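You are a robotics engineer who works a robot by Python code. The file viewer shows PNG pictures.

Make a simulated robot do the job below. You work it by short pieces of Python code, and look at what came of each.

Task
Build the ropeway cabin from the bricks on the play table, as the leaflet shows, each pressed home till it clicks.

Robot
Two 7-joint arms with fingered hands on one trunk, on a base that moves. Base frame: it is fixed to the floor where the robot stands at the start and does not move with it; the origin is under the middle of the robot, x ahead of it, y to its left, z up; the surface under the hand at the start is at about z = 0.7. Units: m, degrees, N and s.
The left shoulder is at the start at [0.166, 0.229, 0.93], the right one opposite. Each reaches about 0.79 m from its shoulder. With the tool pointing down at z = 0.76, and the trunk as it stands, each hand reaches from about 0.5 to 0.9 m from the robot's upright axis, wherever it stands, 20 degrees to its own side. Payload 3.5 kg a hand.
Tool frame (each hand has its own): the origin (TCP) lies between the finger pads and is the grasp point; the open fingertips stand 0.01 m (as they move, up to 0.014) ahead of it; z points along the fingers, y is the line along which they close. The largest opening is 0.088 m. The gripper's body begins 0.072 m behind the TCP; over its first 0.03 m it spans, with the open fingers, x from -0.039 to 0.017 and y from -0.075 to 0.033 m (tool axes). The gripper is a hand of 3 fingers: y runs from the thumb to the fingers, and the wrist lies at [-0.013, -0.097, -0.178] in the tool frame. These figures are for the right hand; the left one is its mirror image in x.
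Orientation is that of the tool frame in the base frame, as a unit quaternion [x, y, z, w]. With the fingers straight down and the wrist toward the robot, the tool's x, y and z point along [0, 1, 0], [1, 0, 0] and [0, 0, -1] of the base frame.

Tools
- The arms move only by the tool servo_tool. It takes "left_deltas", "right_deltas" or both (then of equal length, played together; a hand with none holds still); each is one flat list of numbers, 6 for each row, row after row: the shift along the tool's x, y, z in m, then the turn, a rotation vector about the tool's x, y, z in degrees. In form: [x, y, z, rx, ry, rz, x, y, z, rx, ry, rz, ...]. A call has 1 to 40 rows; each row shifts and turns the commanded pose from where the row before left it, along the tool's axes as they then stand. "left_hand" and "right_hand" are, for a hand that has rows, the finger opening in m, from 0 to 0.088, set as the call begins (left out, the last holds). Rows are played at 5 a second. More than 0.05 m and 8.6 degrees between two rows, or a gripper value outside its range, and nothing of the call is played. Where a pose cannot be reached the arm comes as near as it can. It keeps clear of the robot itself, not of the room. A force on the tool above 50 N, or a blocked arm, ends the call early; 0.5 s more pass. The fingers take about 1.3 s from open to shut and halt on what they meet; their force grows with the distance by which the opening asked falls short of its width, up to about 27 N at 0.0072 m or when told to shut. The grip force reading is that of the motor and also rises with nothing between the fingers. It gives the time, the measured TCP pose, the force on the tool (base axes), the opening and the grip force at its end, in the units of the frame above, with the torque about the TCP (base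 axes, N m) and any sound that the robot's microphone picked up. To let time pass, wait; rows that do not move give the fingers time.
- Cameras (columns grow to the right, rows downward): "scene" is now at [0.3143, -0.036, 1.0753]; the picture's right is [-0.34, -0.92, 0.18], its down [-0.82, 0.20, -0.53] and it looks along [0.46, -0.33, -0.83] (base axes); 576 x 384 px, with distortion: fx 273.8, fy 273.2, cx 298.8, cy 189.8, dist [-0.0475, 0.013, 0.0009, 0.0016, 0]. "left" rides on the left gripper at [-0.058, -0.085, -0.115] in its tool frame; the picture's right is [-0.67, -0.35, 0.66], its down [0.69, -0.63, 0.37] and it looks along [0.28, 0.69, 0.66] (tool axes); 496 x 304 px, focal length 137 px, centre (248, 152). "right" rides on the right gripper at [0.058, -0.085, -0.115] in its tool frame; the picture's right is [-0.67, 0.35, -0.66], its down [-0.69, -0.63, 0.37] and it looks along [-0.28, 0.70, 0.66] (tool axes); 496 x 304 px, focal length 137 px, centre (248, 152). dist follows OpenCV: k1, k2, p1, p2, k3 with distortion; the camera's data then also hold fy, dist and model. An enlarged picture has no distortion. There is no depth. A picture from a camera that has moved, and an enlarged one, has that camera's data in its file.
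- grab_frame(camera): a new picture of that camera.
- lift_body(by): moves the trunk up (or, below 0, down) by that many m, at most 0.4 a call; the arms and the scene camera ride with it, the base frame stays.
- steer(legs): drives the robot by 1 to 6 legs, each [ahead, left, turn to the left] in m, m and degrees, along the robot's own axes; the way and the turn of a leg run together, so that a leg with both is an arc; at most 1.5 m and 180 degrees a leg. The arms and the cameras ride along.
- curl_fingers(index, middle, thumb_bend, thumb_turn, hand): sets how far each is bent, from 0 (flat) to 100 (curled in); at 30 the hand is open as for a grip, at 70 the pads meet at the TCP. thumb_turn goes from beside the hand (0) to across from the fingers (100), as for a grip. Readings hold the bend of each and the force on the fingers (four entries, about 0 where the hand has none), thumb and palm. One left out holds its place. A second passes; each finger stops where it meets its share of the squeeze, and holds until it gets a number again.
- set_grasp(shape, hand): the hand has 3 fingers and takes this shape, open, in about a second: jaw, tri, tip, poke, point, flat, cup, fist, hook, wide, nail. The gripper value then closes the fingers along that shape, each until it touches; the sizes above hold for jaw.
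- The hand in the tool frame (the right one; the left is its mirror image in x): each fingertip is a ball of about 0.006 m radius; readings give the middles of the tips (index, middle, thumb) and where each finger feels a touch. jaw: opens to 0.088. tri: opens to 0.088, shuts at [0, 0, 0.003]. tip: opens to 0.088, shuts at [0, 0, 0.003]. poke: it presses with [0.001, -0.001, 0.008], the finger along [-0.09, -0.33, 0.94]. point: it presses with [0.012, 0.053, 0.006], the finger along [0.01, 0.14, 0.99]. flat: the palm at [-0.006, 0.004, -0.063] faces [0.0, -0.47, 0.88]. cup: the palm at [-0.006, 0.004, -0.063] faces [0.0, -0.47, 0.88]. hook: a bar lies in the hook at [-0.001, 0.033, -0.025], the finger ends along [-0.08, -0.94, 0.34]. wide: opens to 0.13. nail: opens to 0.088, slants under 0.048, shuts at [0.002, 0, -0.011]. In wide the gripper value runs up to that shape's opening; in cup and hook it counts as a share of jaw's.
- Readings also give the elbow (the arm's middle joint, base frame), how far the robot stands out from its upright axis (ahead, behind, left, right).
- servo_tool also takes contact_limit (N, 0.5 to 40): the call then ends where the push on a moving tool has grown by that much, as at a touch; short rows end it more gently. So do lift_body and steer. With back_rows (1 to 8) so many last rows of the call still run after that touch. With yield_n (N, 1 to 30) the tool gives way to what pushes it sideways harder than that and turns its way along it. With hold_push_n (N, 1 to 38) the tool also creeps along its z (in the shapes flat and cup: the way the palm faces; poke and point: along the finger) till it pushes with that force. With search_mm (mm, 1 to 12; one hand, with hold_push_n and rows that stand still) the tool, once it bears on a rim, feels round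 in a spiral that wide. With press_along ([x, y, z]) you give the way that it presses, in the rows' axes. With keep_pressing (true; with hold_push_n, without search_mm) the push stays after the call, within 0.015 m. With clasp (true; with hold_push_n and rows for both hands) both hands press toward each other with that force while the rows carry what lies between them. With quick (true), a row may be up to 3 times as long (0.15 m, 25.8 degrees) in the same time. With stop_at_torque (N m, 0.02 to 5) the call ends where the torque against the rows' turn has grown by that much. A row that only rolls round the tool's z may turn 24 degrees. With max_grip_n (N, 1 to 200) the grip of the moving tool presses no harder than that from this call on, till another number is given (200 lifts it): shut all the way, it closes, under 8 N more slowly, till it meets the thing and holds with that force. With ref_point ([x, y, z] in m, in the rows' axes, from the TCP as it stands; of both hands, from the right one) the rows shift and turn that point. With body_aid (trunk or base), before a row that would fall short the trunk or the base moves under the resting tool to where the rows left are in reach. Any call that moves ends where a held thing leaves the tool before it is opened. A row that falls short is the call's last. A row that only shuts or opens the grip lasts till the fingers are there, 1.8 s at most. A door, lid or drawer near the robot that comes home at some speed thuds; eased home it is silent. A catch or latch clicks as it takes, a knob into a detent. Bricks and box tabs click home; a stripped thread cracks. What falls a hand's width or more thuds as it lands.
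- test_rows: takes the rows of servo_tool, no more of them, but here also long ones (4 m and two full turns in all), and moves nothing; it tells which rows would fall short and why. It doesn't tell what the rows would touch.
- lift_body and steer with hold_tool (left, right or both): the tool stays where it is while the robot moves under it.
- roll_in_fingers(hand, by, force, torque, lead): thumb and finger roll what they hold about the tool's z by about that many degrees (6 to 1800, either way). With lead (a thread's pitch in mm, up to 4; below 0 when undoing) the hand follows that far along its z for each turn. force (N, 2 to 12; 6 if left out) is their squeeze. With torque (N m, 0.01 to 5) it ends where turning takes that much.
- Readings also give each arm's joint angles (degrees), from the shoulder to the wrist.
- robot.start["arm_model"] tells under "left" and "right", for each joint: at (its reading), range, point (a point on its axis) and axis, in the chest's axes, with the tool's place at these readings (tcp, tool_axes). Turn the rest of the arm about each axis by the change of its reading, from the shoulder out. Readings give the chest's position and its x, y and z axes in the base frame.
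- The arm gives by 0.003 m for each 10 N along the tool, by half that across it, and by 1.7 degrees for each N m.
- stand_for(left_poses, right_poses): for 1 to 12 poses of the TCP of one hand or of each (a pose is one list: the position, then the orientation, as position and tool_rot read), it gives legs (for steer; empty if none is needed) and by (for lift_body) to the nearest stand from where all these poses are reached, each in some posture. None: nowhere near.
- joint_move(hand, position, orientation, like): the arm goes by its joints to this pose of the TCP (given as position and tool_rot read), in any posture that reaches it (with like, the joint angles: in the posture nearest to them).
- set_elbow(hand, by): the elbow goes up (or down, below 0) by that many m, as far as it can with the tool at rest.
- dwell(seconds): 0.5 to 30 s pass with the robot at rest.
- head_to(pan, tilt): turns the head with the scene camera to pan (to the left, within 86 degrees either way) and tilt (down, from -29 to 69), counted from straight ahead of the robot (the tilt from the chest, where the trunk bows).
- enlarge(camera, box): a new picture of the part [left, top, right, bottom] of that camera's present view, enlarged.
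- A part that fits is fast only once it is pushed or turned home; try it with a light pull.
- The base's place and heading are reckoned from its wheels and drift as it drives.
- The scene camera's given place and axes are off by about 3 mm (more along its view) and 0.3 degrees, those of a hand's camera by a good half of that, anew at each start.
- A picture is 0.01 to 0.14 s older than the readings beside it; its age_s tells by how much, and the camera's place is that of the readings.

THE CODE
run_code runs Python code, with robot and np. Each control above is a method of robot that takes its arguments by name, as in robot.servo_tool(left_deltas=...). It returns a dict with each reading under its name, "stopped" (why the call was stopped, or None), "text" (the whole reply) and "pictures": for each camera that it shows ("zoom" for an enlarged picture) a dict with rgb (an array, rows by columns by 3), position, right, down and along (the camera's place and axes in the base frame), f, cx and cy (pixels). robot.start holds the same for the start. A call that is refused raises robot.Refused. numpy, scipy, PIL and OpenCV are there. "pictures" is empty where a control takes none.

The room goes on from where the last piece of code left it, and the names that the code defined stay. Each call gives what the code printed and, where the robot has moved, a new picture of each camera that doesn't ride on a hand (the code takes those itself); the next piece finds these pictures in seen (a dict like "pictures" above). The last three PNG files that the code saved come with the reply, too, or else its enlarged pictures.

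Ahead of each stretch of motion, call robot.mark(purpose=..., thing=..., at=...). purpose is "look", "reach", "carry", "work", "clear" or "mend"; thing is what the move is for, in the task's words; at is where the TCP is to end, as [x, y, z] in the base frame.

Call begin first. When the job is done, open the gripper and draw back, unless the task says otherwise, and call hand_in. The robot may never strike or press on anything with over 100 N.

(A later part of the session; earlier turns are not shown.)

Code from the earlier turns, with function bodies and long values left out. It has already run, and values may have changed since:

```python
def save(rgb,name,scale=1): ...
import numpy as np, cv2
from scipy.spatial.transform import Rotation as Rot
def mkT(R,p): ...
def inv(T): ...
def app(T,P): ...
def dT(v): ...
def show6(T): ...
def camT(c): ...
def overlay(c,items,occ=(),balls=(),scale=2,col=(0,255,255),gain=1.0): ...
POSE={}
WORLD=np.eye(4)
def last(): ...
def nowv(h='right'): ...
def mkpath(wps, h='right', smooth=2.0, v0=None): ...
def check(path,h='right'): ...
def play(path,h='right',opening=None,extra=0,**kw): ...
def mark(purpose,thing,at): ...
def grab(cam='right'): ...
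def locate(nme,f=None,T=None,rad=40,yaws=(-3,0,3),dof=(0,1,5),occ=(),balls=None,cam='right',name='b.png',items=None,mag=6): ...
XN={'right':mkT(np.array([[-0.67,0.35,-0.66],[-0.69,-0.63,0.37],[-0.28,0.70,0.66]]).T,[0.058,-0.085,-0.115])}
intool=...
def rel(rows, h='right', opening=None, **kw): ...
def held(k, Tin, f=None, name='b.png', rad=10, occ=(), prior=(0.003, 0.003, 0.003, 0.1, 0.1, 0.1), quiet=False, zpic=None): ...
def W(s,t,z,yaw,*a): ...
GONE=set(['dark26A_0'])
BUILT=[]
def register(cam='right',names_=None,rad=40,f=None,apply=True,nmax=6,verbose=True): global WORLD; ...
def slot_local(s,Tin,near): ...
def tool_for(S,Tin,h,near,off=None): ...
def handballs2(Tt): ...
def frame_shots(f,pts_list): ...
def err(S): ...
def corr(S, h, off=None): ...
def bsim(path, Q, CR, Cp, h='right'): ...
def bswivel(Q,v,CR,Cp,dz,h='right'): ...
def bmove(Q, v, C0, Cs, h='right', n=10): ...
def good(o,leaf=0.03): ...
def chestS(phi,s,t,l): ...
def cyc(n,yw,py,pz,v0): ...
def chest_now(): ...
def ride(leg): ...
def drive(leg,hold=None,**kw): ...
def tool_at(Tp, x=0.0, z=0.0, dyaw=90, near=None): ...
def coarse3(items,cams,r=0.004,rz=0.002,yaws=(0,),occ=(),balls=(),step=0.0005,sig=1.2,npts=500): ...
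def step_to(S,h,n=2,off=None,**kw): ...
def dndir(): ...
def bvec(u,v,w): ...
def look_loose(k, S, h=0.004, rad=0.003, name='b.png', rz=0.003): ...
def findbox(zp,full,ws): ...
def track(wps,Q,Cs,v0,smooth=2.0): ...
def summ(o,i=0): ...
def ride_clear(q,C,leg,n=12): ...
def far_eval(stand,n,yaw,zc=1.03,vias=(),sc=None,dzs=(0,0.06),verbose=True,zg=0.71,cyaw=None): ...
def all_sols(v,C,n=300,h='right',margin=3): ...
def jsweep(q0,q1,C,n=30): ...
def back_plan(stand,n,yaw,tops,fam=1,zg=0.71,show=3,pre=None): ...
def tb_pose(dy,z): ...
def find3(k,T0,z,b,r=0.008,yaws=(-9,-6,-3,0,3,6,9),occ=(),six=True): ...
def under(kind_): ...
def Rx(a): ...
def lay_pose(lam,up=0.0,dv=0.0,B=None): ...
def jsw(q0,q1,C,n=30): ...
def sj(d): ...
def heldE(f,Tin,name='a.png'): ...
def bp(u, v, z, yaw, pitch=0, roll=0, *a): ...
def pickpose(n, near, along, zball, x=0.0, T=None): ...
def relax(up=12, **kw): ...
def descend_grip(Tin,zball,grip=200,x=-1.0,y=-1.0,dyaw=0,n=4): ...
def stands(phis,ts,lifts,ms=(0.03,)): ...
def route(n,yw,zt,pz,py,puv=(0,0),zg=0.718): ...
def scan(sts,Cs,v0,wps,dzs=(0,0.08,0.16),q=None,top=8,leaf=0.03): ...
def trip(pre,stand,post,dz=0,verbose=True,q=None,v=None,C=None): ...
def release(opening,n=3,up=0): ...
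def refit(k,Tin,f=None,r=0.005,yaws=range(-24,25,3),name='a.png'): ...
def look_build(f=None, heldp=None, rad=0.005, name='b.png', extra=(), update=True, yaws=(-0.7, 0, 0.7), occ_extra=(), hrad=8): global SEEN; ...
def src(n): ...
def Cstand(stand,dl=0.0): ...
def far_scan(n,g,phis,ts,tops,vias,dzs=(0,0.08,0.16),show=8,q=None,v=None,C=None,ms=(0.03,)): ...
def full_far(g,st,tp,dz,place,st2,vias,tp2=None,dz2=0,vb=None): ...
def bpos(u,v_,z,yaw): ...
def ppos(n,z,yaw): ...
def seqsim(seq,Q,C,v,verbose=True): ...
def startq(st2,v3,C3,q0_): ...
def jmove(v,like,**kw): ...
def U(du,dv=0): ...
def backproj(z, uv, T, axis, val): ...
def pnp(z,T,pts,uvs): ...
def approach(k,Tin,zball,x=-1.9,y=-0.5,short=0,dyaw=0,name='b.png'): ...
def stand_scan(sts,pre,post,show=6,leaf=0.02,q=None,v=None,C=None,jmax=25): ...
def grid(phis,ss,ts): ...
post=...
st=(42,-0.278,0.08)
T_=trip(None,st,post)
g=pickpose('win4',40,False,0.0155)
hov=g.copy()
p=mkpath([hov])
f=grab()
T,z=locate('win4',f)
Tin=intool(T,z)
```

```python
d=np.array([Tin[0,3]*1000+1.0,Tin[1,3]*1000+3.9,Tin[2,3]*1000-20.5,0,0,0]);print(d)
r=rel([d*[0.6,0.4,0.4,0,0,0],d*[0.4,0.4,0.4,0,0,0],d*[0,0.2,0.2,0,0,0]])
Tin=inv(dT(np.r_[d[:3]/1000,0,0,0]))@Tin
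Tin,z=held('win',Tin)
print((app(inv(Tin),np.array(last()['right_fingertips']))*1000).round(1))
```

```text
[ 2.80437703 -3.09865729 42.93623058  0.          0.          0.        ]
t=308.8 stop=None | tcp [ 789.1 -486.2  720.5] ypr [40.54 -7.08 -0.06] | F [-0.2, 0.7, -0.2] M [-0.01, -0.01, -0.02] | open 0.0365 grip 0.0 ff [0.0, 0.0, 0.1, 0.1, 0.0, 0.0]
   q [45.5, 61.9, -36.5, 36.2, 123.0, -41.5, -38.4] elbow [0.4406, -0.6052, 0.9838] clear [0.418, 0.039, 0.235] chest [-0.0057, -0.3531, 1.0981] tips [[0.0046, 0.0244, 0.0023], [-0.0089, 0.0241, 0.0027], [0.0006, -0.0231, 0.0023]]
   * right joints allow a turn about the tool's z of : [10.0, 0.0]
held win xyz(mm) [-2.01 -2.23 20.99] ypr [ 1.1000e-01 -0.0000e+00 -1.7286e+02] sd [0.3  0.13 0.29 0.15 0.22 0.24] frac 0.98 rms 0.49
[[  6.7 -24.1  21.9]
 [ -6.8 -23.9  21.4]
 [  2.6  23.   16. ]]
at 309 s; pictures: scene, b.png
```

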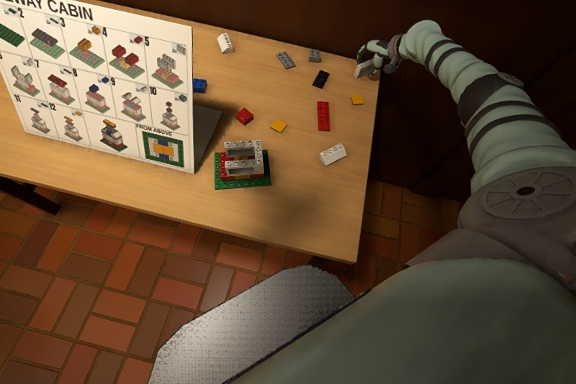

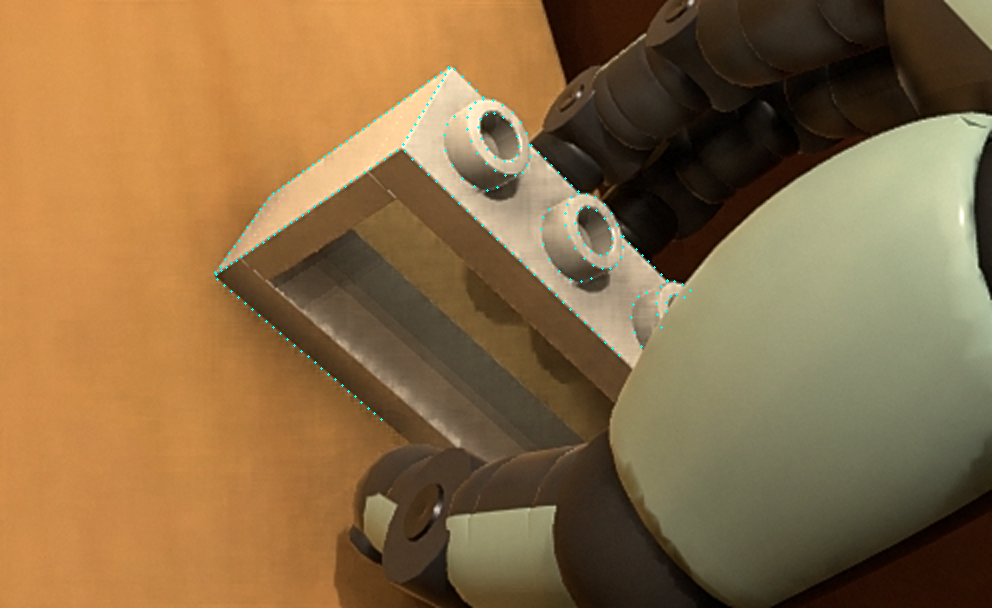

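```python
r=rel([(-0.5,0.3,2.2)]+[(0,0,0)]*7,opening=0.0,max_grip_n=9)
Tin=mkT(np.eye(3),[0.0005,-0.0003,-0.0022])@Tin
f=grab();Tin=refit('win',Tin,f,r=0.003,yaws=np.arange(-6,6.1,1.5),name='b.png')
print((app(inv(Tin),np.array(last()['right_fingertips']))*1000).round(1))
```

```text
t=310.9 stop=None | tcp [ 792.1 -487.6  719.4] ypr [40.54 -7.08 -0.06] | F [0.0, -0.6, -0.2] M [0.01, -0.03, 0.01] | open 0.0000 grip 8.1 ff [1.8, 0.4, 0.0, 0.0, 2.2, 0.0]
   q [46.4, 61.0, -36.0, 33.8, 123.4, -42.4, -39.9] elbow [0.4439, -0.598, 0.9806] clear [0.421, 0.036, 0.233] chest [-0.0059, -0.3531, 1.0982] tips [[0.0042, 0.0045, 0.0043], [-0.0087, 0.0033, 0.0034], [-0.0003, -0.0088, 0.0034]]
   * left_mean force : [-0.19, 0.09, 0.03]
   * right_mean force : [0.12, 0.15, -0.09]
   * right_touch : [[0.0059, 0.006, -0.0136], [-0.0089, -0.0011, 0.003], [0.0012, -0.0098, -0.0141]]
   * right joints allow a turn about the tool's z of : [10.0, 0.0]
score 0.818906476638274
held win xyz(mm) [ 0.1  -4.69 17.85] ypr [-2.3000e-01  1.1000e-01 -1.7718e+02] sd [0.36 0.16 0.34 0.19 0.26 0.25] frac 0.88 rms 0.54
[[ 4.1 -8.5 14. ]
 [-8.8 -7.2 14.8]
 [-0.4  4.8 14.2]]
at 311 s; pictures: scene, b.png
```

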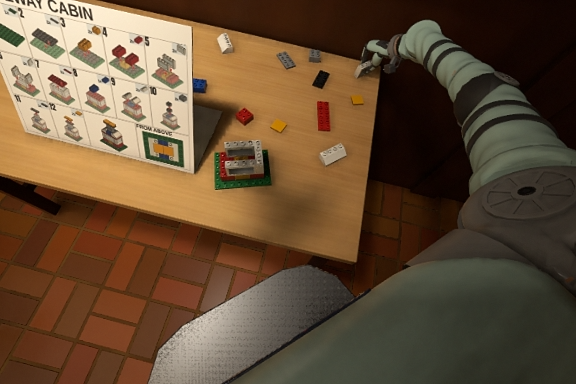

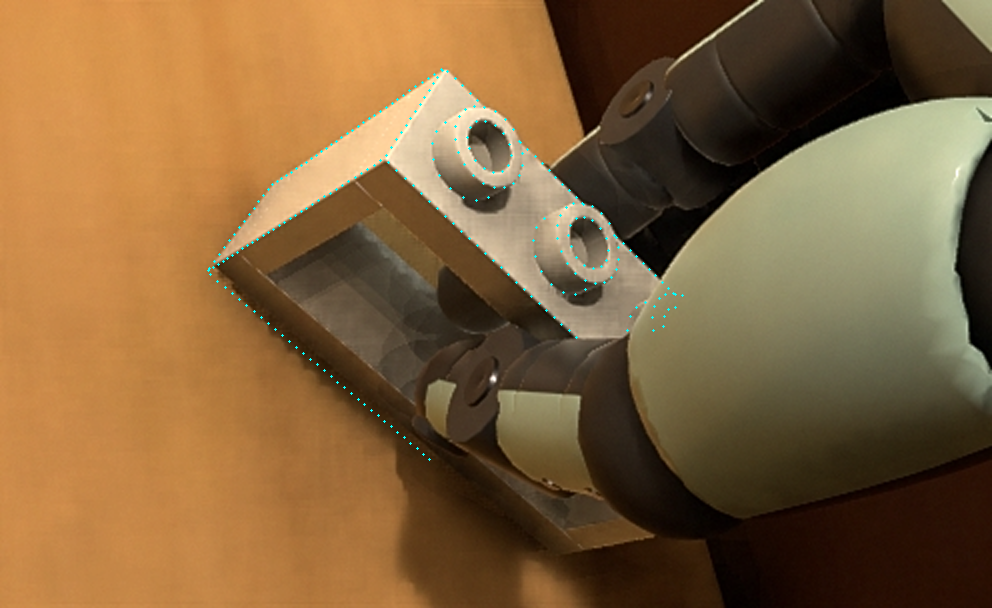

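```python
r=rel([(0,0,0)]*3)
f=grab();best=None
for roll in (-3,0,2,4):
    T0=Tin@mkT(np.eye(3),[0,0,0.034])@mkT(Rot.from_euler('x',roll,degrees=True).as_matrix(),[0,0,0])@mkT(np.eye(3),[0,0,-0.034])
    T1,z=held('win',T0,f,rad=0,name=None)
Tin,z=held('win',T1,f,rad=0)
print((app(inv(Tin),np.array(last()['right_fingertips']))*1000).round(1))
```

```text
t=311.6 stop=None | tcp [ 792.2 -487.6  719. ] ypr [40.43 -6.98 -0.1 ] | F [0.7, 0.5, -0.5] M [-0.02, -0.02, 0.0] | open 0.0015 grip 8.6 ff [5.0, 2.1, 0.1, 0.0, 7.2, 0.0]
   q [46.4, 60.9, -36.0, 33.8, 123.4, -42.4, -39.9] elbow [0.4439, -0.598, 0.9806] clear [0.421, 0.036, 0.233] chest [-0.0058, -0.3531, 1.0981] tips [[0.0041, 0.0033, 0.003], [-0.0087, 0.0033, 0.0034], [-0.0005, -0.0064, 0.002]]
   * left_mean force : [-0.03, 0.17, -0.3]
   * right_mean force : [0.11, 0.13, -0.14]
   * right_touch : [[0.0039, -0.0005, 0.0026], [-0.0096, -0.0002, 0.0025], [-0.0003, -0.0029, 0.002]]
   * right joints allow a turn about the tool's z of : [10.0, 0.0]
held win xyz(mm) [-0.48 -2.49 16.95] ypr [ -1.64  -0.6  179.62] sd [0.66 0.31 0.61 0.24 0.45 0.26] frac 0.61 rms 0.73
held win xyz(mm) [-0.25 -3.77 16.93] ypr [-1.6400e+00 -5.0000e-02 -1.7696e+02] sd [0.36 0.15 0.33 0.18 0.24 0.25] frac 0.88 rms 0.53
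held win xyz(mm) [-0.03 -4.85 16.22] ypr [-1.4900e+00 -5.0000e-02 -1.7636e+02] sd [0.35 0.16 0.34 0.18 0.26 0.27] frac 0.87 rms 0.57
held win xyz(mm) [ 0.52 -6.53 16.32] ypr [  -1.47    0.71 -174.22] sd [0.43 0.18 0.44 0.22 0.38 0.32] frac 0.75 rms 0.74
held win xyz(mm) [-0.1  -4.51 16.44] ypr [-1.5100e+00 -7.0000e-02 -1.7655e+02] sd [0.36 0.16 0.34 0.19 0.26 0.26] frac 0.92 rms 0.56
[[ 4.  -7.1 13.9]
 [-8.8 -6.8 13.5]
 [-0.4  2.8 14.3]]
at 312 s; pictures: scene, b.png
```

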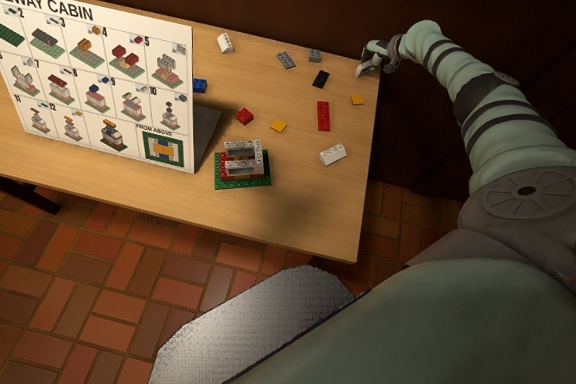

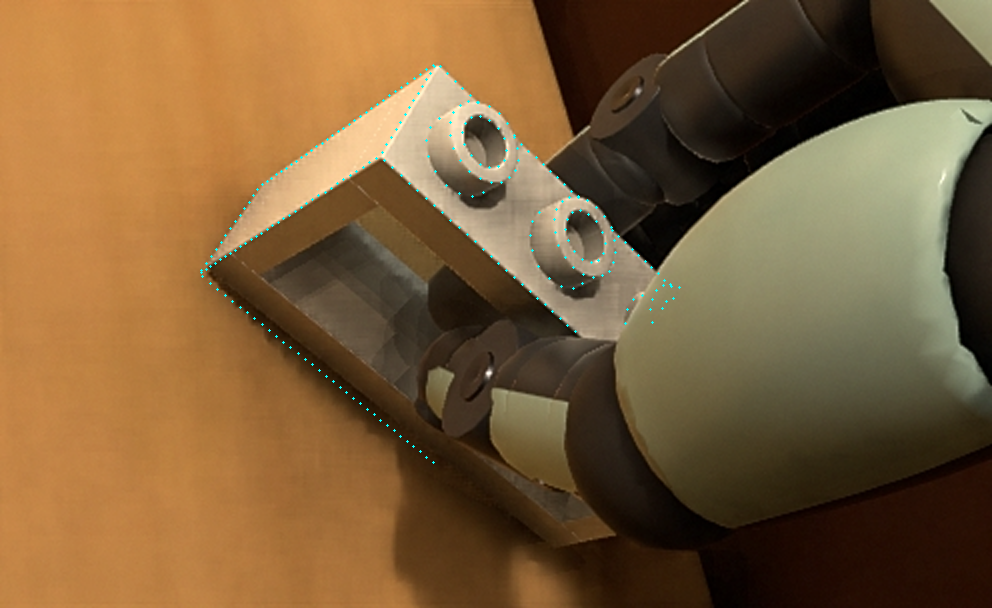

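```python
Tw=inv(WORLD)@camT(f)@inv(XN['right'])
cp=app(inv(Tw@Tin),z['T'][:3,3]);sx,sy=np.sign(cp[0]),np.sign(cp[1])
T=pnp(z,Tw@Tin,[(sx*31.9,sy*7.9,38.4),(sx*31.9,-sy*7.9,38.4),(sx*31.9,sy*7.9,0),(sx*31.9,-sy*7.9,0),(-sx*31.9,sy*7.9,0)],[(383,159),(437,67),(210,263),(263,187),(556,543)])
Tin=inv(Tw)@T;print(show6(Tin));print((app(inv(Tin),np.array(last()['right_fingertips']))*1000).round(1))
save(overlay(z,[('win',T)],(),handballs2(Tw),gain=1.4)['rgb'],'b.png')
```

```text
res 6.4
xyz(mm) [-1.36 -1.1  19.57] ypr [-2.130e+00 -1.200e-01 -1.772e+02]
[[ 5.3 -3.8 16.8]
 [-7.5 -3.3 16.3]
 [ 1.   6.1 17.3]]
at 312 s; pictures: b.png
```

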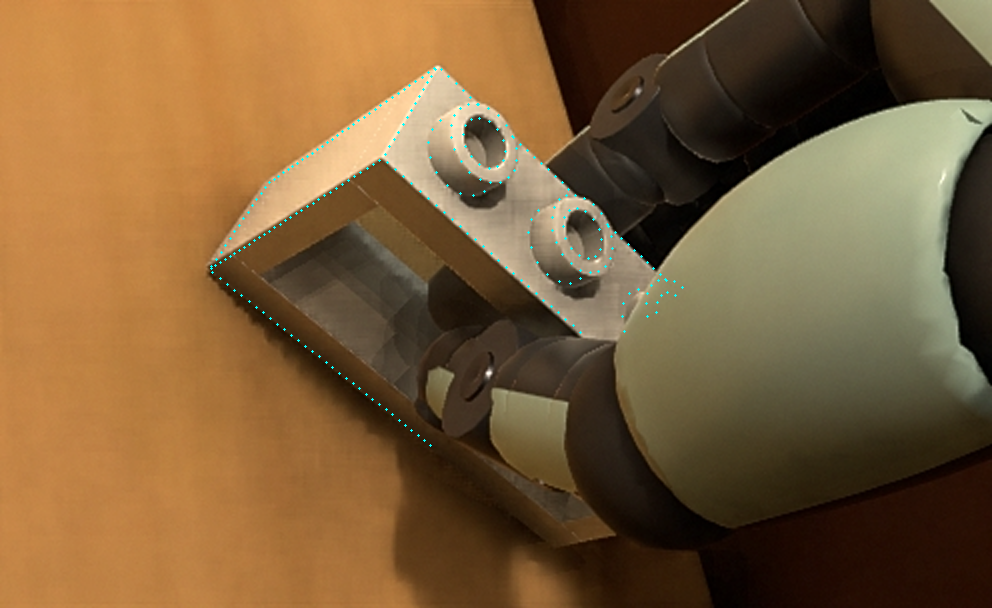

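```python
GONE.add('win4') if isinstance(GONE,set) else GONE.append('win4')
Tin=mkT(np.eye(3),[0.0004,-0.0008,-0.0008])@Tin
S=slot_local('wL',Tin,104);tgt=tool_for(S,Tin,0.056,104,off=U(-4));print(tgt)
mark('carry','fourth window',tool_for(S,Tin,0.0,104)[:3])
v=nowv()
p=mkpath([(v[0]-0.003,v[1]+0.003,v[2]+0.04,v[3],v[4],0),W(0.33,0.20,0.815,72,-4,0),tgt]);s=check(p)
print((app(inv(POSE['base']),np.array(p)[:,:3])*1000).round(0))
```

```text
[  0.39666383  -0.15413675   0.80683946 101.78903808  -2.79132163
   0.22189864]
sim: rows 15 ikerr 0.0001 leaf 0.032@12 table/wall 0.037 self 0.225 jointmargin 31(j4) q_end [ 62.  57. -60. 112.  86. -56.  15.] elbow [ 0.462 -0.54   1.   ]
test: every row is in reach
[[373. 302.  30.]
 [361. 294.  51.]
 [335. 274.  68.]
 [302. 249.  77.]
 [268. 223.  86.]
 [234. 197.  94.]
 [200. 171. 103.]
 [166. 146. 111.]
 [132. 121. 114.]
 [ 96.  96. 113.]
 [ 60.  72. 111.]
 [ 25.  47. 110.]
 [-11.  23. 108.]
 [-36.   5. 107.]
 [-45.  -1. 107.]]
at 312 s; pictures: scene
```

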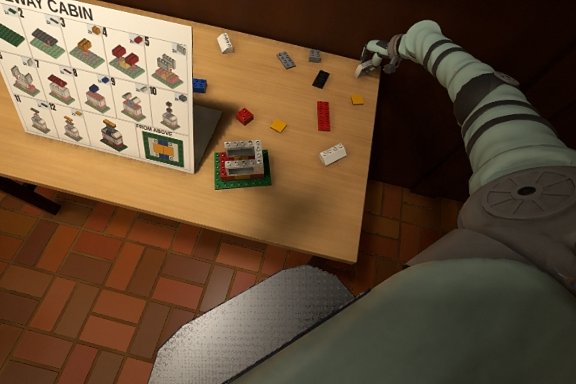

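```python
r=play(p)
f=grab();Tin=refit('win',Tin,f,r=0.003,yaws=np.arange(-4,4.1,1),name=None)
look_build(f,heldp=('win',Tin),rad=0.007,hrad=0);Tin=SEEN['Tin'];err(S)
print((app(inv(Tin),np.array(last()['right_fingertips']))*1000).round(1))
```

```text
t=315.7 stop=None | tcp [ 397.8 -151.3  805.6] ypr [101.64  -2.69   0.4 ] | F [-0.2, 0.3, 0.5] M [0.0, 0.01, -0.04] | open 0.0014 grip 8.8 ff [4.7, 2.0, 0.0, 0.0, 6.8, 0.0]
   q [62.4, 56.5, -60.9, 111.6, 85.4, -54.9, 14.5] elbow [0.464, -0.5421, 1.0072] clear [0.033, 0.152, 0.225] chest [-0.0064, -0.3525, 1.0993] tips [[0.0041, 0.0033, 0.003], [-0.0087, 0.0033, 0.0034], [0.0007, -0.0069, 0.0004]]
   * right_touch : [[0.004, -0.0001, 0.0033], [-0.0095, -0.0011, 0.0021], [-0.0005, -0.0023, 0.0008]]
   * right joints allow a turn about the tool's z of : [100.0, -250.0]
score 1.0695939387135343
held win xyz(mm) [-0.63 -2.18 17.47] ypr [-1.4600e+00  1.2000e-01 -1.7822e+02] sd [0.06 0.28 0.3  0.19 0.13 0.2 ] frac 0.93 rms 0.39
held win xyz(mm) [-0.64 -2.2  17.44] ypr [-1.4300e+00  9.0000e-02 -1.7822e+02] sd [0.06 0.28 0.3  0.19 0.13 0.2 ] frac 0.94 rms 0.43
build score 0.98 xyz(mm) [ 408.81 -197.04  701.56] ypr [-7.628e+01 -1.700e-01  2.000e-02] moved [0.5 0.6 1.6] sd [0.03 0.03 0.08 0.03 0.04 0.03] frac 0.89 rms 0.76
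off slot: u -4.96 v -0.56 up 57.40 mm | tilt about u -0.40 about v 1.22 yaw -0.79 deg
[[ 4.6 -5.2 14.6]
 [-8.2 -4.9 14.2]
 [ 1.5  5.2 16.9]]
at 316 s; pictures: scene, b.png
```

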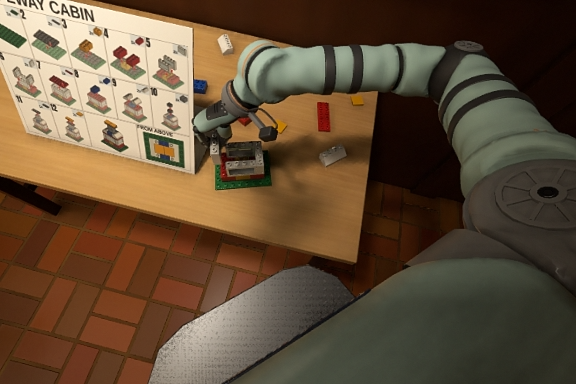

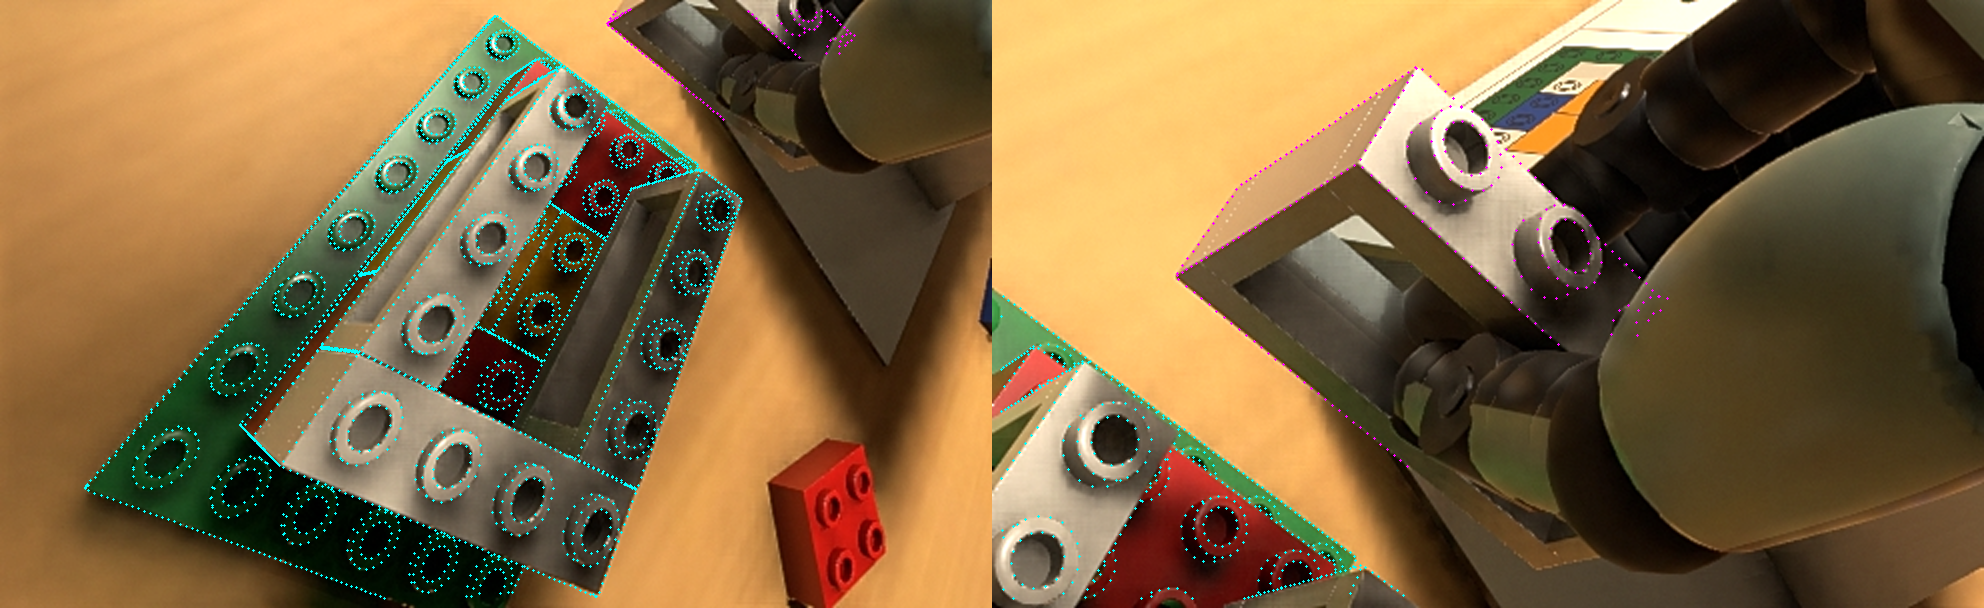

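```python
d=corr(S,0.009,U(-3.5));print(d)
r=rel([d*[.5,.5,.3,.5,.5,.5],d*[.5,.5,.35,.5,.5,.5],d*[0,0,.22,0,0,0],d*[0,0,.13,0,0,0]])
f=grab();look_build(f,heldp=('win',Tin),rad=0.004,hrad=3);Tin=SEEN['Tin'];err(S)
```

```text
[-0.7917522  -3.60397513 48.30986634  1.21111763 -0.40164045 -0.80368015]
t=316.9 stop=None | tcp [ 397.7 -154.   758.9] ypr [102.55  -1.81  -0.32] | F [0.7, 0.0, -0.4] M [0.06, 0.0, -0.04] | open 0.0014 grip 9.1 ff [5.1, 2.0, 0.1, 0.1, 7.2, 0.1]
   q [58.4, 53.2, -62.8, 106.8, 81.0, -51.6, 9.3] elbow [0.4549, -0.538, 0.9798] clear [0.019, 0.105, 0.22] chest [-0.0064, -0.3525, 1.0993] tips [[0.0048, 0.0027, 0.003], [-0.0087, 0.0033, 0.0034], [0.0004, -0.0058, 0.0029]]
   * right_touch : [[0.0048, -0.001, 0.0028], [-0.0105, -0.0006, 0.0019], [-0.0001, -0.0027, 0.0016]]
   * right joints allow a turn about the tool's z of : [130.0, -240.0]
held win xyz(mm) [-0.38 -2.89 17.23] ypr [  -3.42    0.38 -177.41] sd [0.07 0.29 0.31 0.3  0.15 0.25] frac 0.92 rms 0.44
build score 0.99 xyz(mm) [ 408.69 -196.81  701.21] ypr [-7.617e+01 -1.500e-01  2.000e-02] moved [-0.1  0.2  1.2] sd [0.03 0.03 0.07 0.04 0.03 0.03] frac 0.91 rms 0.7
off slot: u -2.08 v 0.48 up 8.97 mm | tilt about u 0.13 about v -0.57 yaw 2.18 deg
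at 317 s; pictures: scene, b.png
```

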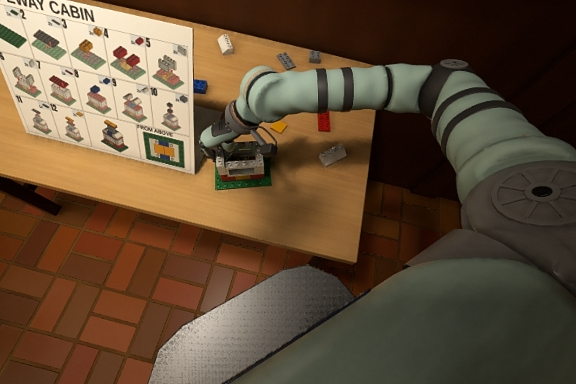

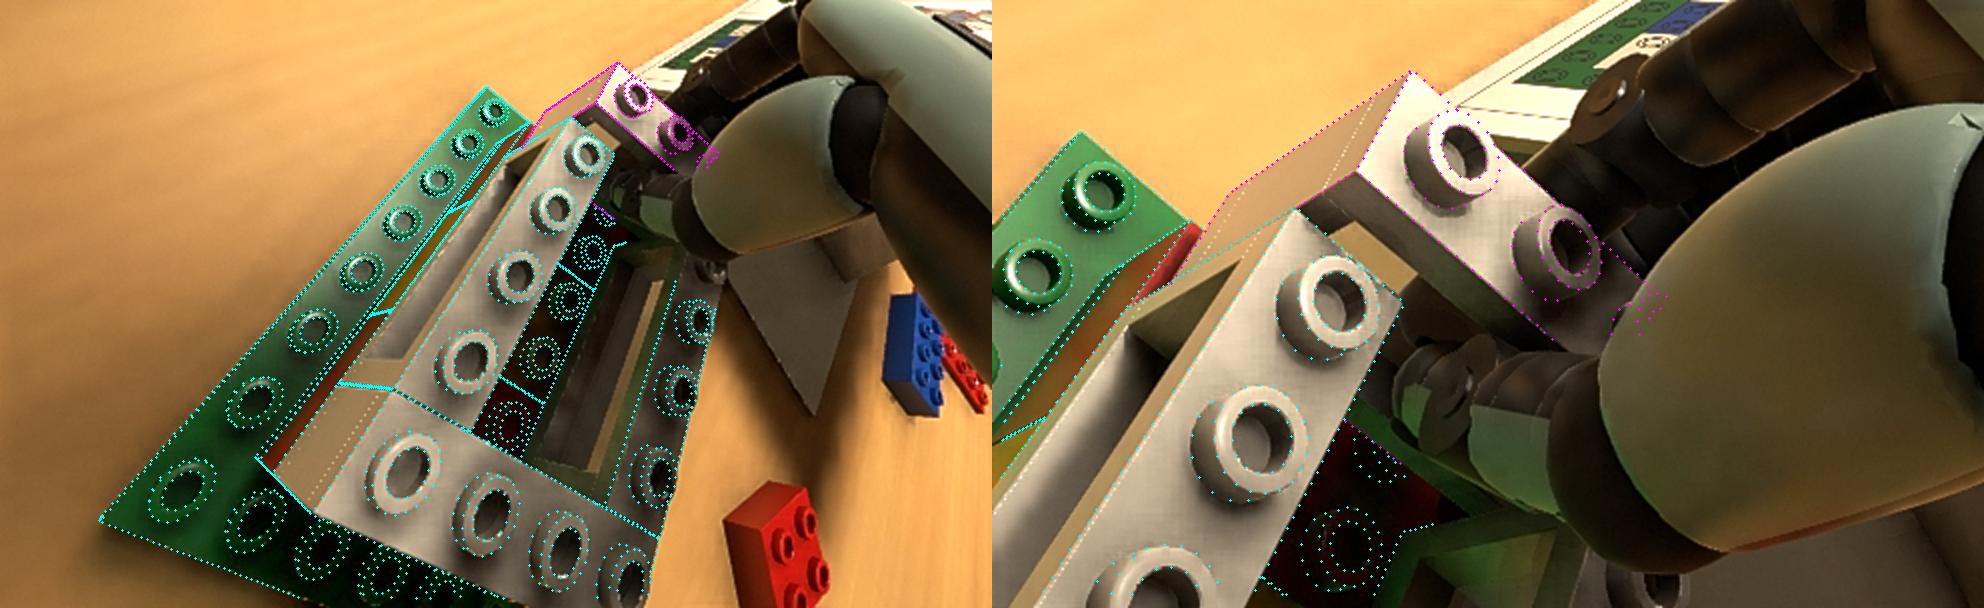

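```python
r=step_to(S,0.0056,n=2,off=U(-0.3))
f=grab();look_build(f,heldp=('win',Tin),rad=0.002,hrad=3);Tin=SEEN['Tin'];err(S)
```

```text
t=317.6 stop=None | tcp [ 399.  -155.6  753.6] ypr [100.25  -2.17  -0.2 ] | F [0.0, 0.3, 0.3] M [0.02, 0.02, 0.0] | open 0.0014 grip 8.8 ff [5.3, 2.1, 0.1, 0.1, 7.1, 0.0]
   q [57.1, 53.3, -62.3, 107.6, 77.8, -51.0, 12.6] elbow [0.4517, -0.5414, 0.9791] clear [0.016, 0.1, 0.22] chest [-0.0065, -0.3525, 1.0993] tips [[0.0048, 0.0027, 0.003], [-0.0087, 0.0033, 0.0034], [0.0004, -0.0058, 0.0029]]
   * right_touch : [[0.005, -0.0013, 0.0026], [-0.0091, 0.0007, 0.0027], [-0.0005, -0.0025, 0.0017]]
   * right joints allow a turn about the tool's z of : [130.0, -240.0]
held win xyz(mm) [-0.39 -2.78 17.4 ] ypr [  -3.32    0.41 -177.46] sd [0.07 0.31 0.32 0.29 0.14 0.22] frac 0.92 rms 0.46
build score 1.04 xyz(mm) [ 409.38 -196.27  701.3 ] ypr [-7.622e+01 -7.000e-02 -7.000e-02] moved [0.7 0.5 1.3] sd [0.03 0.03 0.07 0.04 0.03 0.03] frac 0.92 rms 0.67
off slot: u -0.73 v 0.02 up 5.71 mm | tilt about u -0.03 about v -0.00 yaw -0.21 deg
at 318 s; pictures: scene, b.png
```

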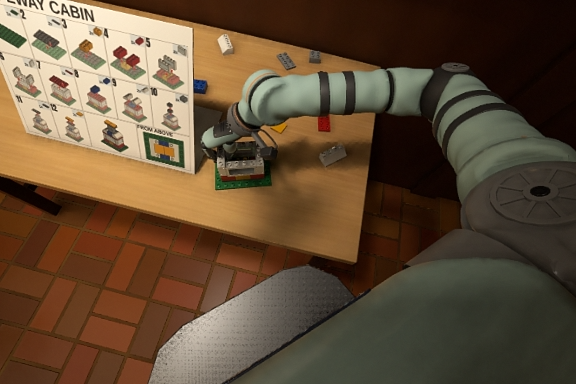

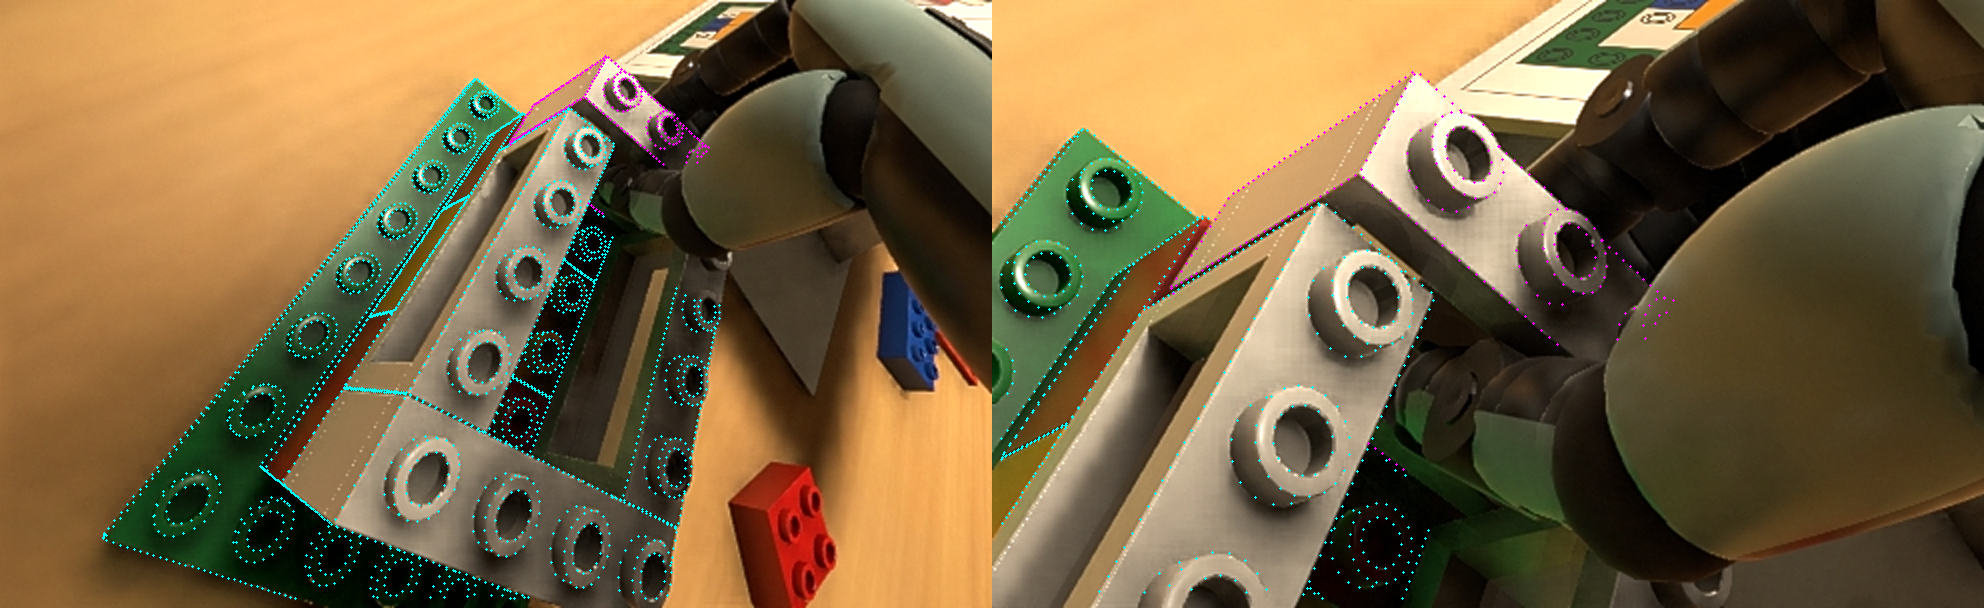

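```python
mark('work','fourth window',nowv()[:3]-[0,0,0.006])
d=corr(S,0.0047);dn=np.r_[dndir(),0,0,0]
r=rel([d,dn*2,dn*2,dn*2])
f=grab();look_build(f,heldp=('win',Tin),rad=0.003,hrad=8,name='b.png');Tin=SEEN['Tin'];err(S)
```

```text
t=318.7 stop=None | tcp [ 398.6 -157.   751.5] ypr [100.25  -2.27  -0.33] | F [0.4, -1.5, 8.9] M [-0.04, -0.01, 0.01] | open 0.0015 grip 9.0 ff [5.1, 2.2, 0.1, 0.0, 12.8, 0.1]
   q [56.7, 53.1, -62.4, 107.0, 77.5, -50.3, 11.8] elbow [0.4478, -0.5408, 0.9774] clear [0.016, 0.098, 0.219] chest [-0.0078, -0.354, 1.1001] tips [[0.0056, 0.0012, 0.0033], [-0.0087, 0.0033, 0.0034], [0.0004, -0.0058, 0.0029]]
   * right_touch : [[0.0051, -0.0005, 0.0033], [-0.0099, 0.0001, 0.0013], [0.0008, -0.0052, 0.0048]]
   * right joints allow a turn about the tool's z of : [130.0, -240.0]
held win xyz(mm) [-0.39 -2.95 16.59] ypr [  -2.97    0.35 -177.44] sd [0.08 0.33 0.34 0.34 0.15 0.25] frac 0.93 rms 0.54
build score 1.03 xyz(mm) [ 408.64 -196.71  701.04] ypr [-7.63e+01 -1.80e-01  3.00e-02] moved [-0.7 -0.4  1. ] sd [0.03 0.03 0.06 0.04 0.03 0.03] frac 0.92 rms 0.66
off slot: u -0.24 v 0.24 up 2.87 mm | tilt about u 0.11 about v 0.10 yaw -0.50 deg
at 319 s; pictures: scene, b.png
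```

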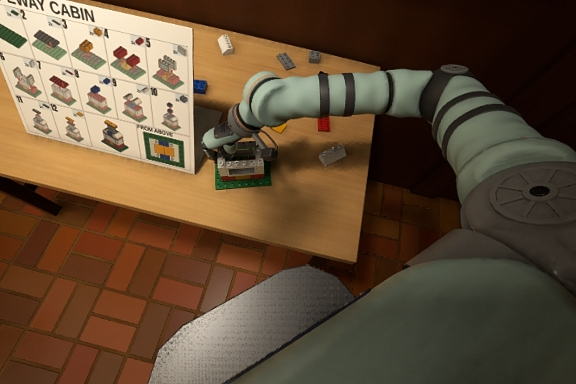

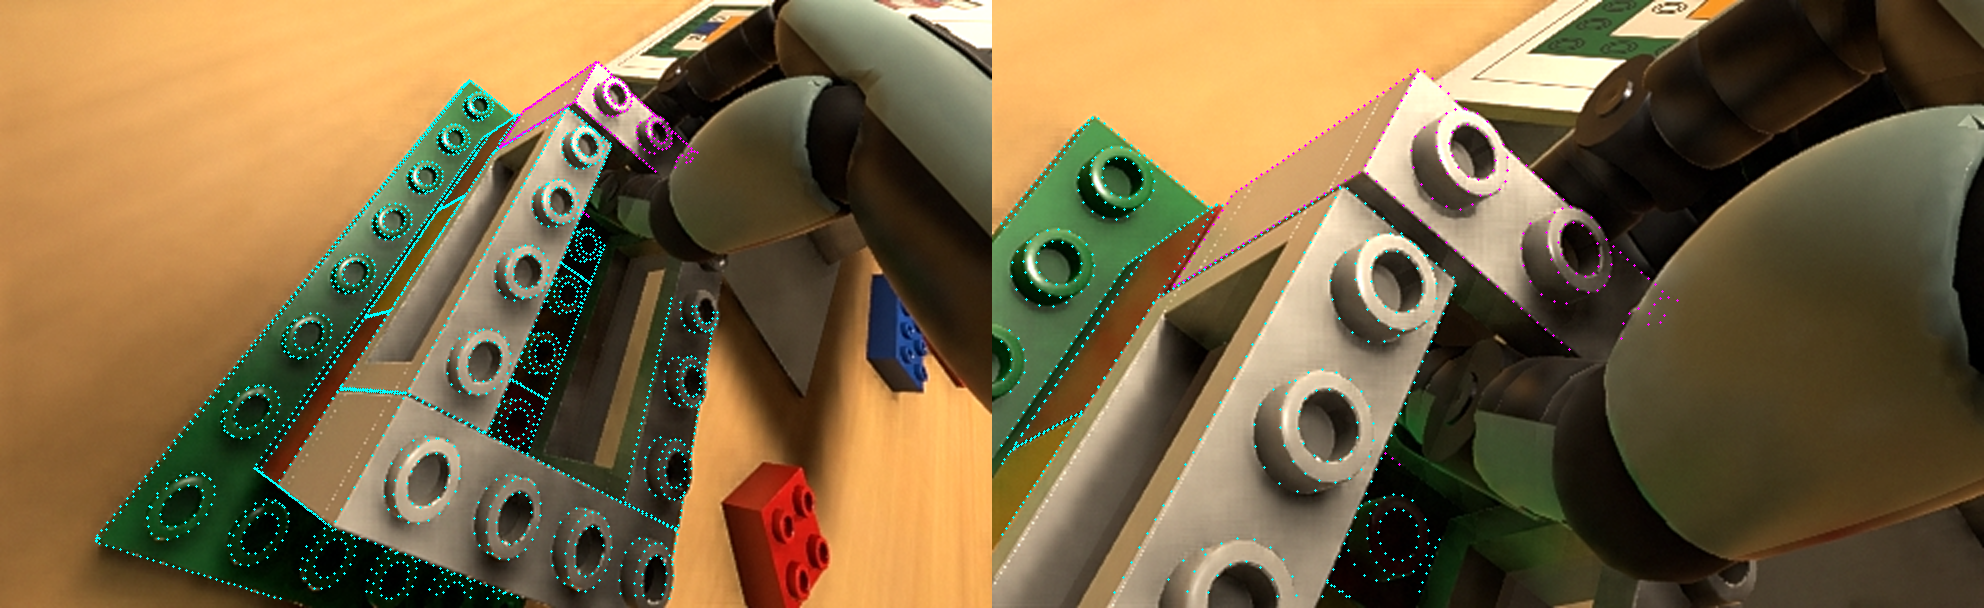

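```python
dn=np.r_[dndir(),0,0,0]
r=rel([dn*2]*3,opening=0.0,max_grip_n=12)
f=grab();look_build(f,heldp=('win',Tin),rad=0.003,hrad=8,name='b.png');Tin=SEEN['Tin'];err(S)
```

```text
t=319.6 stop=None | tcp [ 399.4 -156.4  747.3] ypr [100.36  -2.61  -0.36] | F [1.9, -2.9, 14.8] M [-0.09, -0.02, 0.02] | open 0.0023 grip 12.1 ff [6.5, 4.7, 0.0, 0.1, 21.7, 0.0]
   q [56.4, 52.7, -62.6, 106.4, 77.2, -49.9, 11.4] elbow [0.4531, -0.5435, 0.9748] clear [0.014, 0.094, 0.218] chest [-0.0082, -0.3542, 1.1005] tips [[0.0047, 0.0017, 0.0012], [-0.0087, 0.0033, 0.0034], [-0.0001, -0.0057, 0.0006]]
   * right_touch : [[0.0044, -0.0004, 0.0023], [-0.0087, 0.0003, 0.0033], [0.0018, -0.0061, 0.0051]]
   * right joints allow a turn about the tool's z of : [130.0, -240.0]
   * heard : click
held win xyz(mm) [-0.16 -3.43 15.89] ypr [  -3.09    0.41 -176.74] sd [0.08 0.36 0.34 0.43 0.16 0.27] frac 0.93 rms 0.62
build score 1.05 xyz(mm) [ 408.63 -196.99  700.9 ] ypr [-7.625e+01 -2.400e-01  5.000e-02] moved [-0.  -0.3  0.9] sd [0.03 0.03 0.06 0.04 0.03 0.03] frac 0.91 rms 0.67
off slot: u 0.52 v 0.10 up 0.17 mm | tilt about u 0.15 about v -0.54 yaw -0.42 deg
at 320 s; pictures: scene, b.png
```

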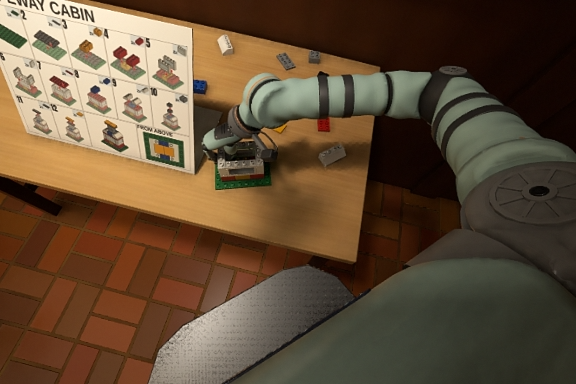

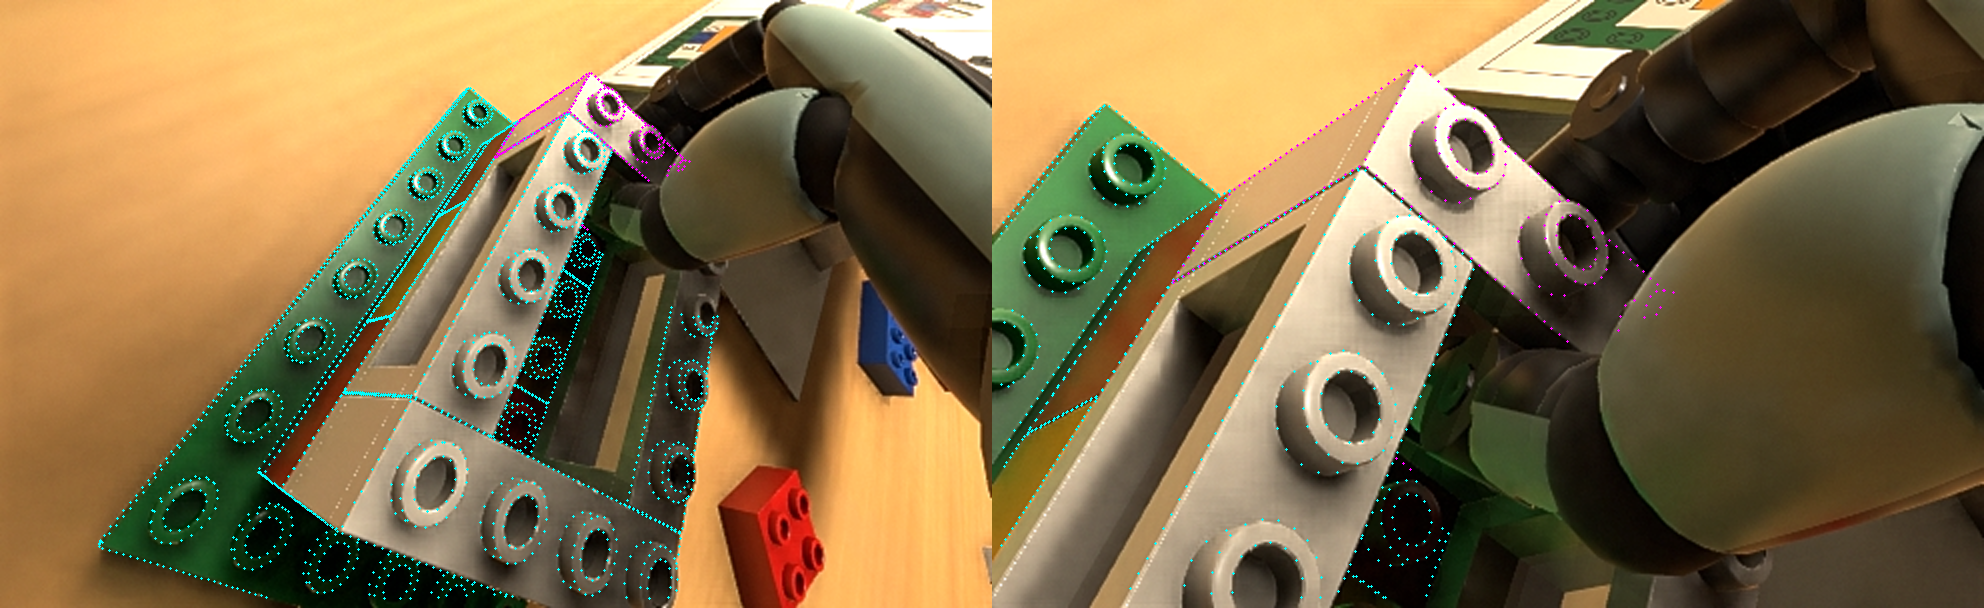

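```python
BUILT.append('wL');v=nowv();mark('clear','fourth window',(v[0],v[1],0.80))
dn=np.r_[dndir(),0,0,0];ru=np.r_[bvec(1,0,0),0,0,0]
r=rel([-dn*5.5])
r=rel([-dn*2,-dn*1.5,dn*0],opening=0.026)
print(last()['right_fingertips'])
```

```text
t=320.1 stop=None | tcp [ 399.9 -156.1  747.6] ypr [100.25  -2.28  -0.22] | F [-1.1, 0.7, 2.1] M [0.05, -0.01, 0.02] | open 0.0023 grip 11.6 ff [6.1, 4.0, 0.1, 0.1, 10.9, 0.0]
   q [56.5, 53.0, -62.6, 106.7, 77.5, -50.2, 11.6] elbow [0.4506, -0.5434, 0.974] clear [0.013, 0.094, 0.219] chest [-0.0068, -0.3527, 1.0998] tips [[0.0047, 0.0017, 0.0012], [-0.0079, 0.004, 0.003], [0.0005, -0.0071, 0.0015]]
   * right_touch : [[0.0054, -0.001, 0.0014], [-0.0085, -0.0001, 0.0024], [0.0002, -0.0031, 0.0025]]
   * right joints allow a turn about the tool's z of : [130.0, -240.0]
t=321.2 stop=None | tcp [ 399.6 -156.7  748.7] ypr [100.25  -2.28  -0.22] | F [-0.6, 0.3, -0.5] M [0.01, 0.01, -0.01] | open 0.0211 grip 0.0 ff [0.0, 0.1, 0.0, 0.0, 0.1, 0.0]
   q [56.6, 53.1, -62.5, 107.1, 77.4, -50.4, 11.9] elbow [0.4498, -0.5413, 0.9755] clear [0.015, 0.095, 0.219] chest [-0.0066, -0.3527, 1.1] tips [[0.0046, 0.0146, 0.003], [-0.008, 0.0159, 0.0035], [-0.0008, -0.0183, 0.0021]]
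   * right joints allow a turn about the tool's z of : [130.0, -240.0]
[[0.0046, 0.0146, 0.003], [-0.008, 0.0159, 0.0035], [-0.0008, -0.0183, 0.0021]]
at 321 s; pictures: scene
```

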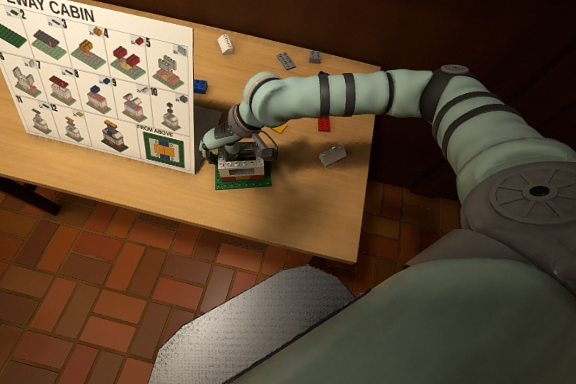

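```python
g=pickpose('red26A',96,False,0.0065);g[4]=-2;hov=g.copy();hov[2]=0.728;print(g)
v=nowv()
p=mkpath([(v[0],v[1],0.80,v[3],v[4],0),(v[0]+0.03,v[1]-0.03,0.803,v[3],v[4],0),(g[0]-0.02,g[1]+0.02,0.755,g[3],-2,0),hov]);s=check(p)
print((app(inv(POSE['base']),np.array(p)[:,:3])*1000).round(0))
```

```text
[ 0.60134942 -0.37886532  0.7095     96.24699481 -2.          0.        ]
sim: rows 11 ikerr 0.0002 leaf 0.018@0 table/wall 0.074 self 0.221 jointmargin 30(j5) q_end [ 39.  73. -46.  78. 134. -56. -55.] elbow [ 0.424 -0.655  1.01 ]
test: every row is in reach
[[-41.   1.  59.]
 [-36.   4.  82.]
 [-15.  16.  99.]
 [ 19.  35.  97.]
 [ 55.  54.  89.]
 [ 91.  73.  80.]
 [127.  92.  72.]
 [163. 111.  63.]
 [196. 129.  49.]
 [216. 140.  35.]
 [222. 144.  28.]]
at 321 s; pictures: scene
```

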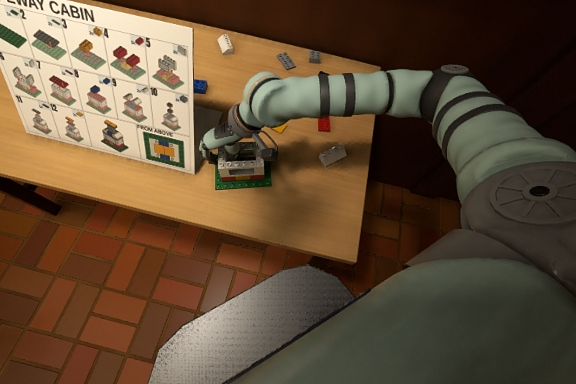

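```python
v=nowv();a=v.copy();a[2]=0.762;b=v.copy();b[2]=0.788
p=[a,b]+list(mkpath([(v[0]+0.02,v[1]-0.02,0.803,v[3],v[4],0),(g[0]-0.02,g[1]+0.02,0.755,g[3],-2,0),hov],v0=b))
mark('reach','first red 2x6 plate',g[:3])
r=play(p,opening=0.038)
f=grab();T,z=locate('red26A',f);Tin=intool(T,z);print(show6(Tin))
```

```text
t=324.0 stop=None | tcp [ 601.8 -377.7  730.9] ypr [96.8  -1.97  0.33] | F [0.3, 0.1, -1.1] M [-0.02, 0.0, -0.01] | open 0.0379 grip 0.0 ff [0.0, 0.1, 0.0, 0.1, 0.0, 0.0]
   q [38.4, 72.3, -43.6, 78.2, 132.9, -58.3, -54.3] elbow [0.4269, -0.6595, 1.0097] clear [0.262, 0.077, 0.248] chest [-0.0061, -0.3544, 1.0987] tips [[0.0043, 0.025, 0.0024], [-0.0088, 0.0246, 0.0033], [0.0, -0.0258, 0.0032]]
   * right joints allow a turn about the tool's z of : [30.0, -190.0]
red26A score 0.83 xyz(mm) [ 601.73 -378.01  700.  ] ypr [6.23 0.   0.  ] shift [-0.7  1.4  0. ] frac 0.94 rms 0.66 
   6dof xyz(mm) [ 601.86 -377.69  699.27] ypr [ 6.32  0.1  -0.92] sd [0.07 0.19 0.28 0.31 0.29 0.18] 0.5
xyz(mm) [-1.44 -1.5  30.61] ypr [-1.7944e+02  1.5000e-01  1.7791e+02]
at 324 s; pictures: scene, b.png
```

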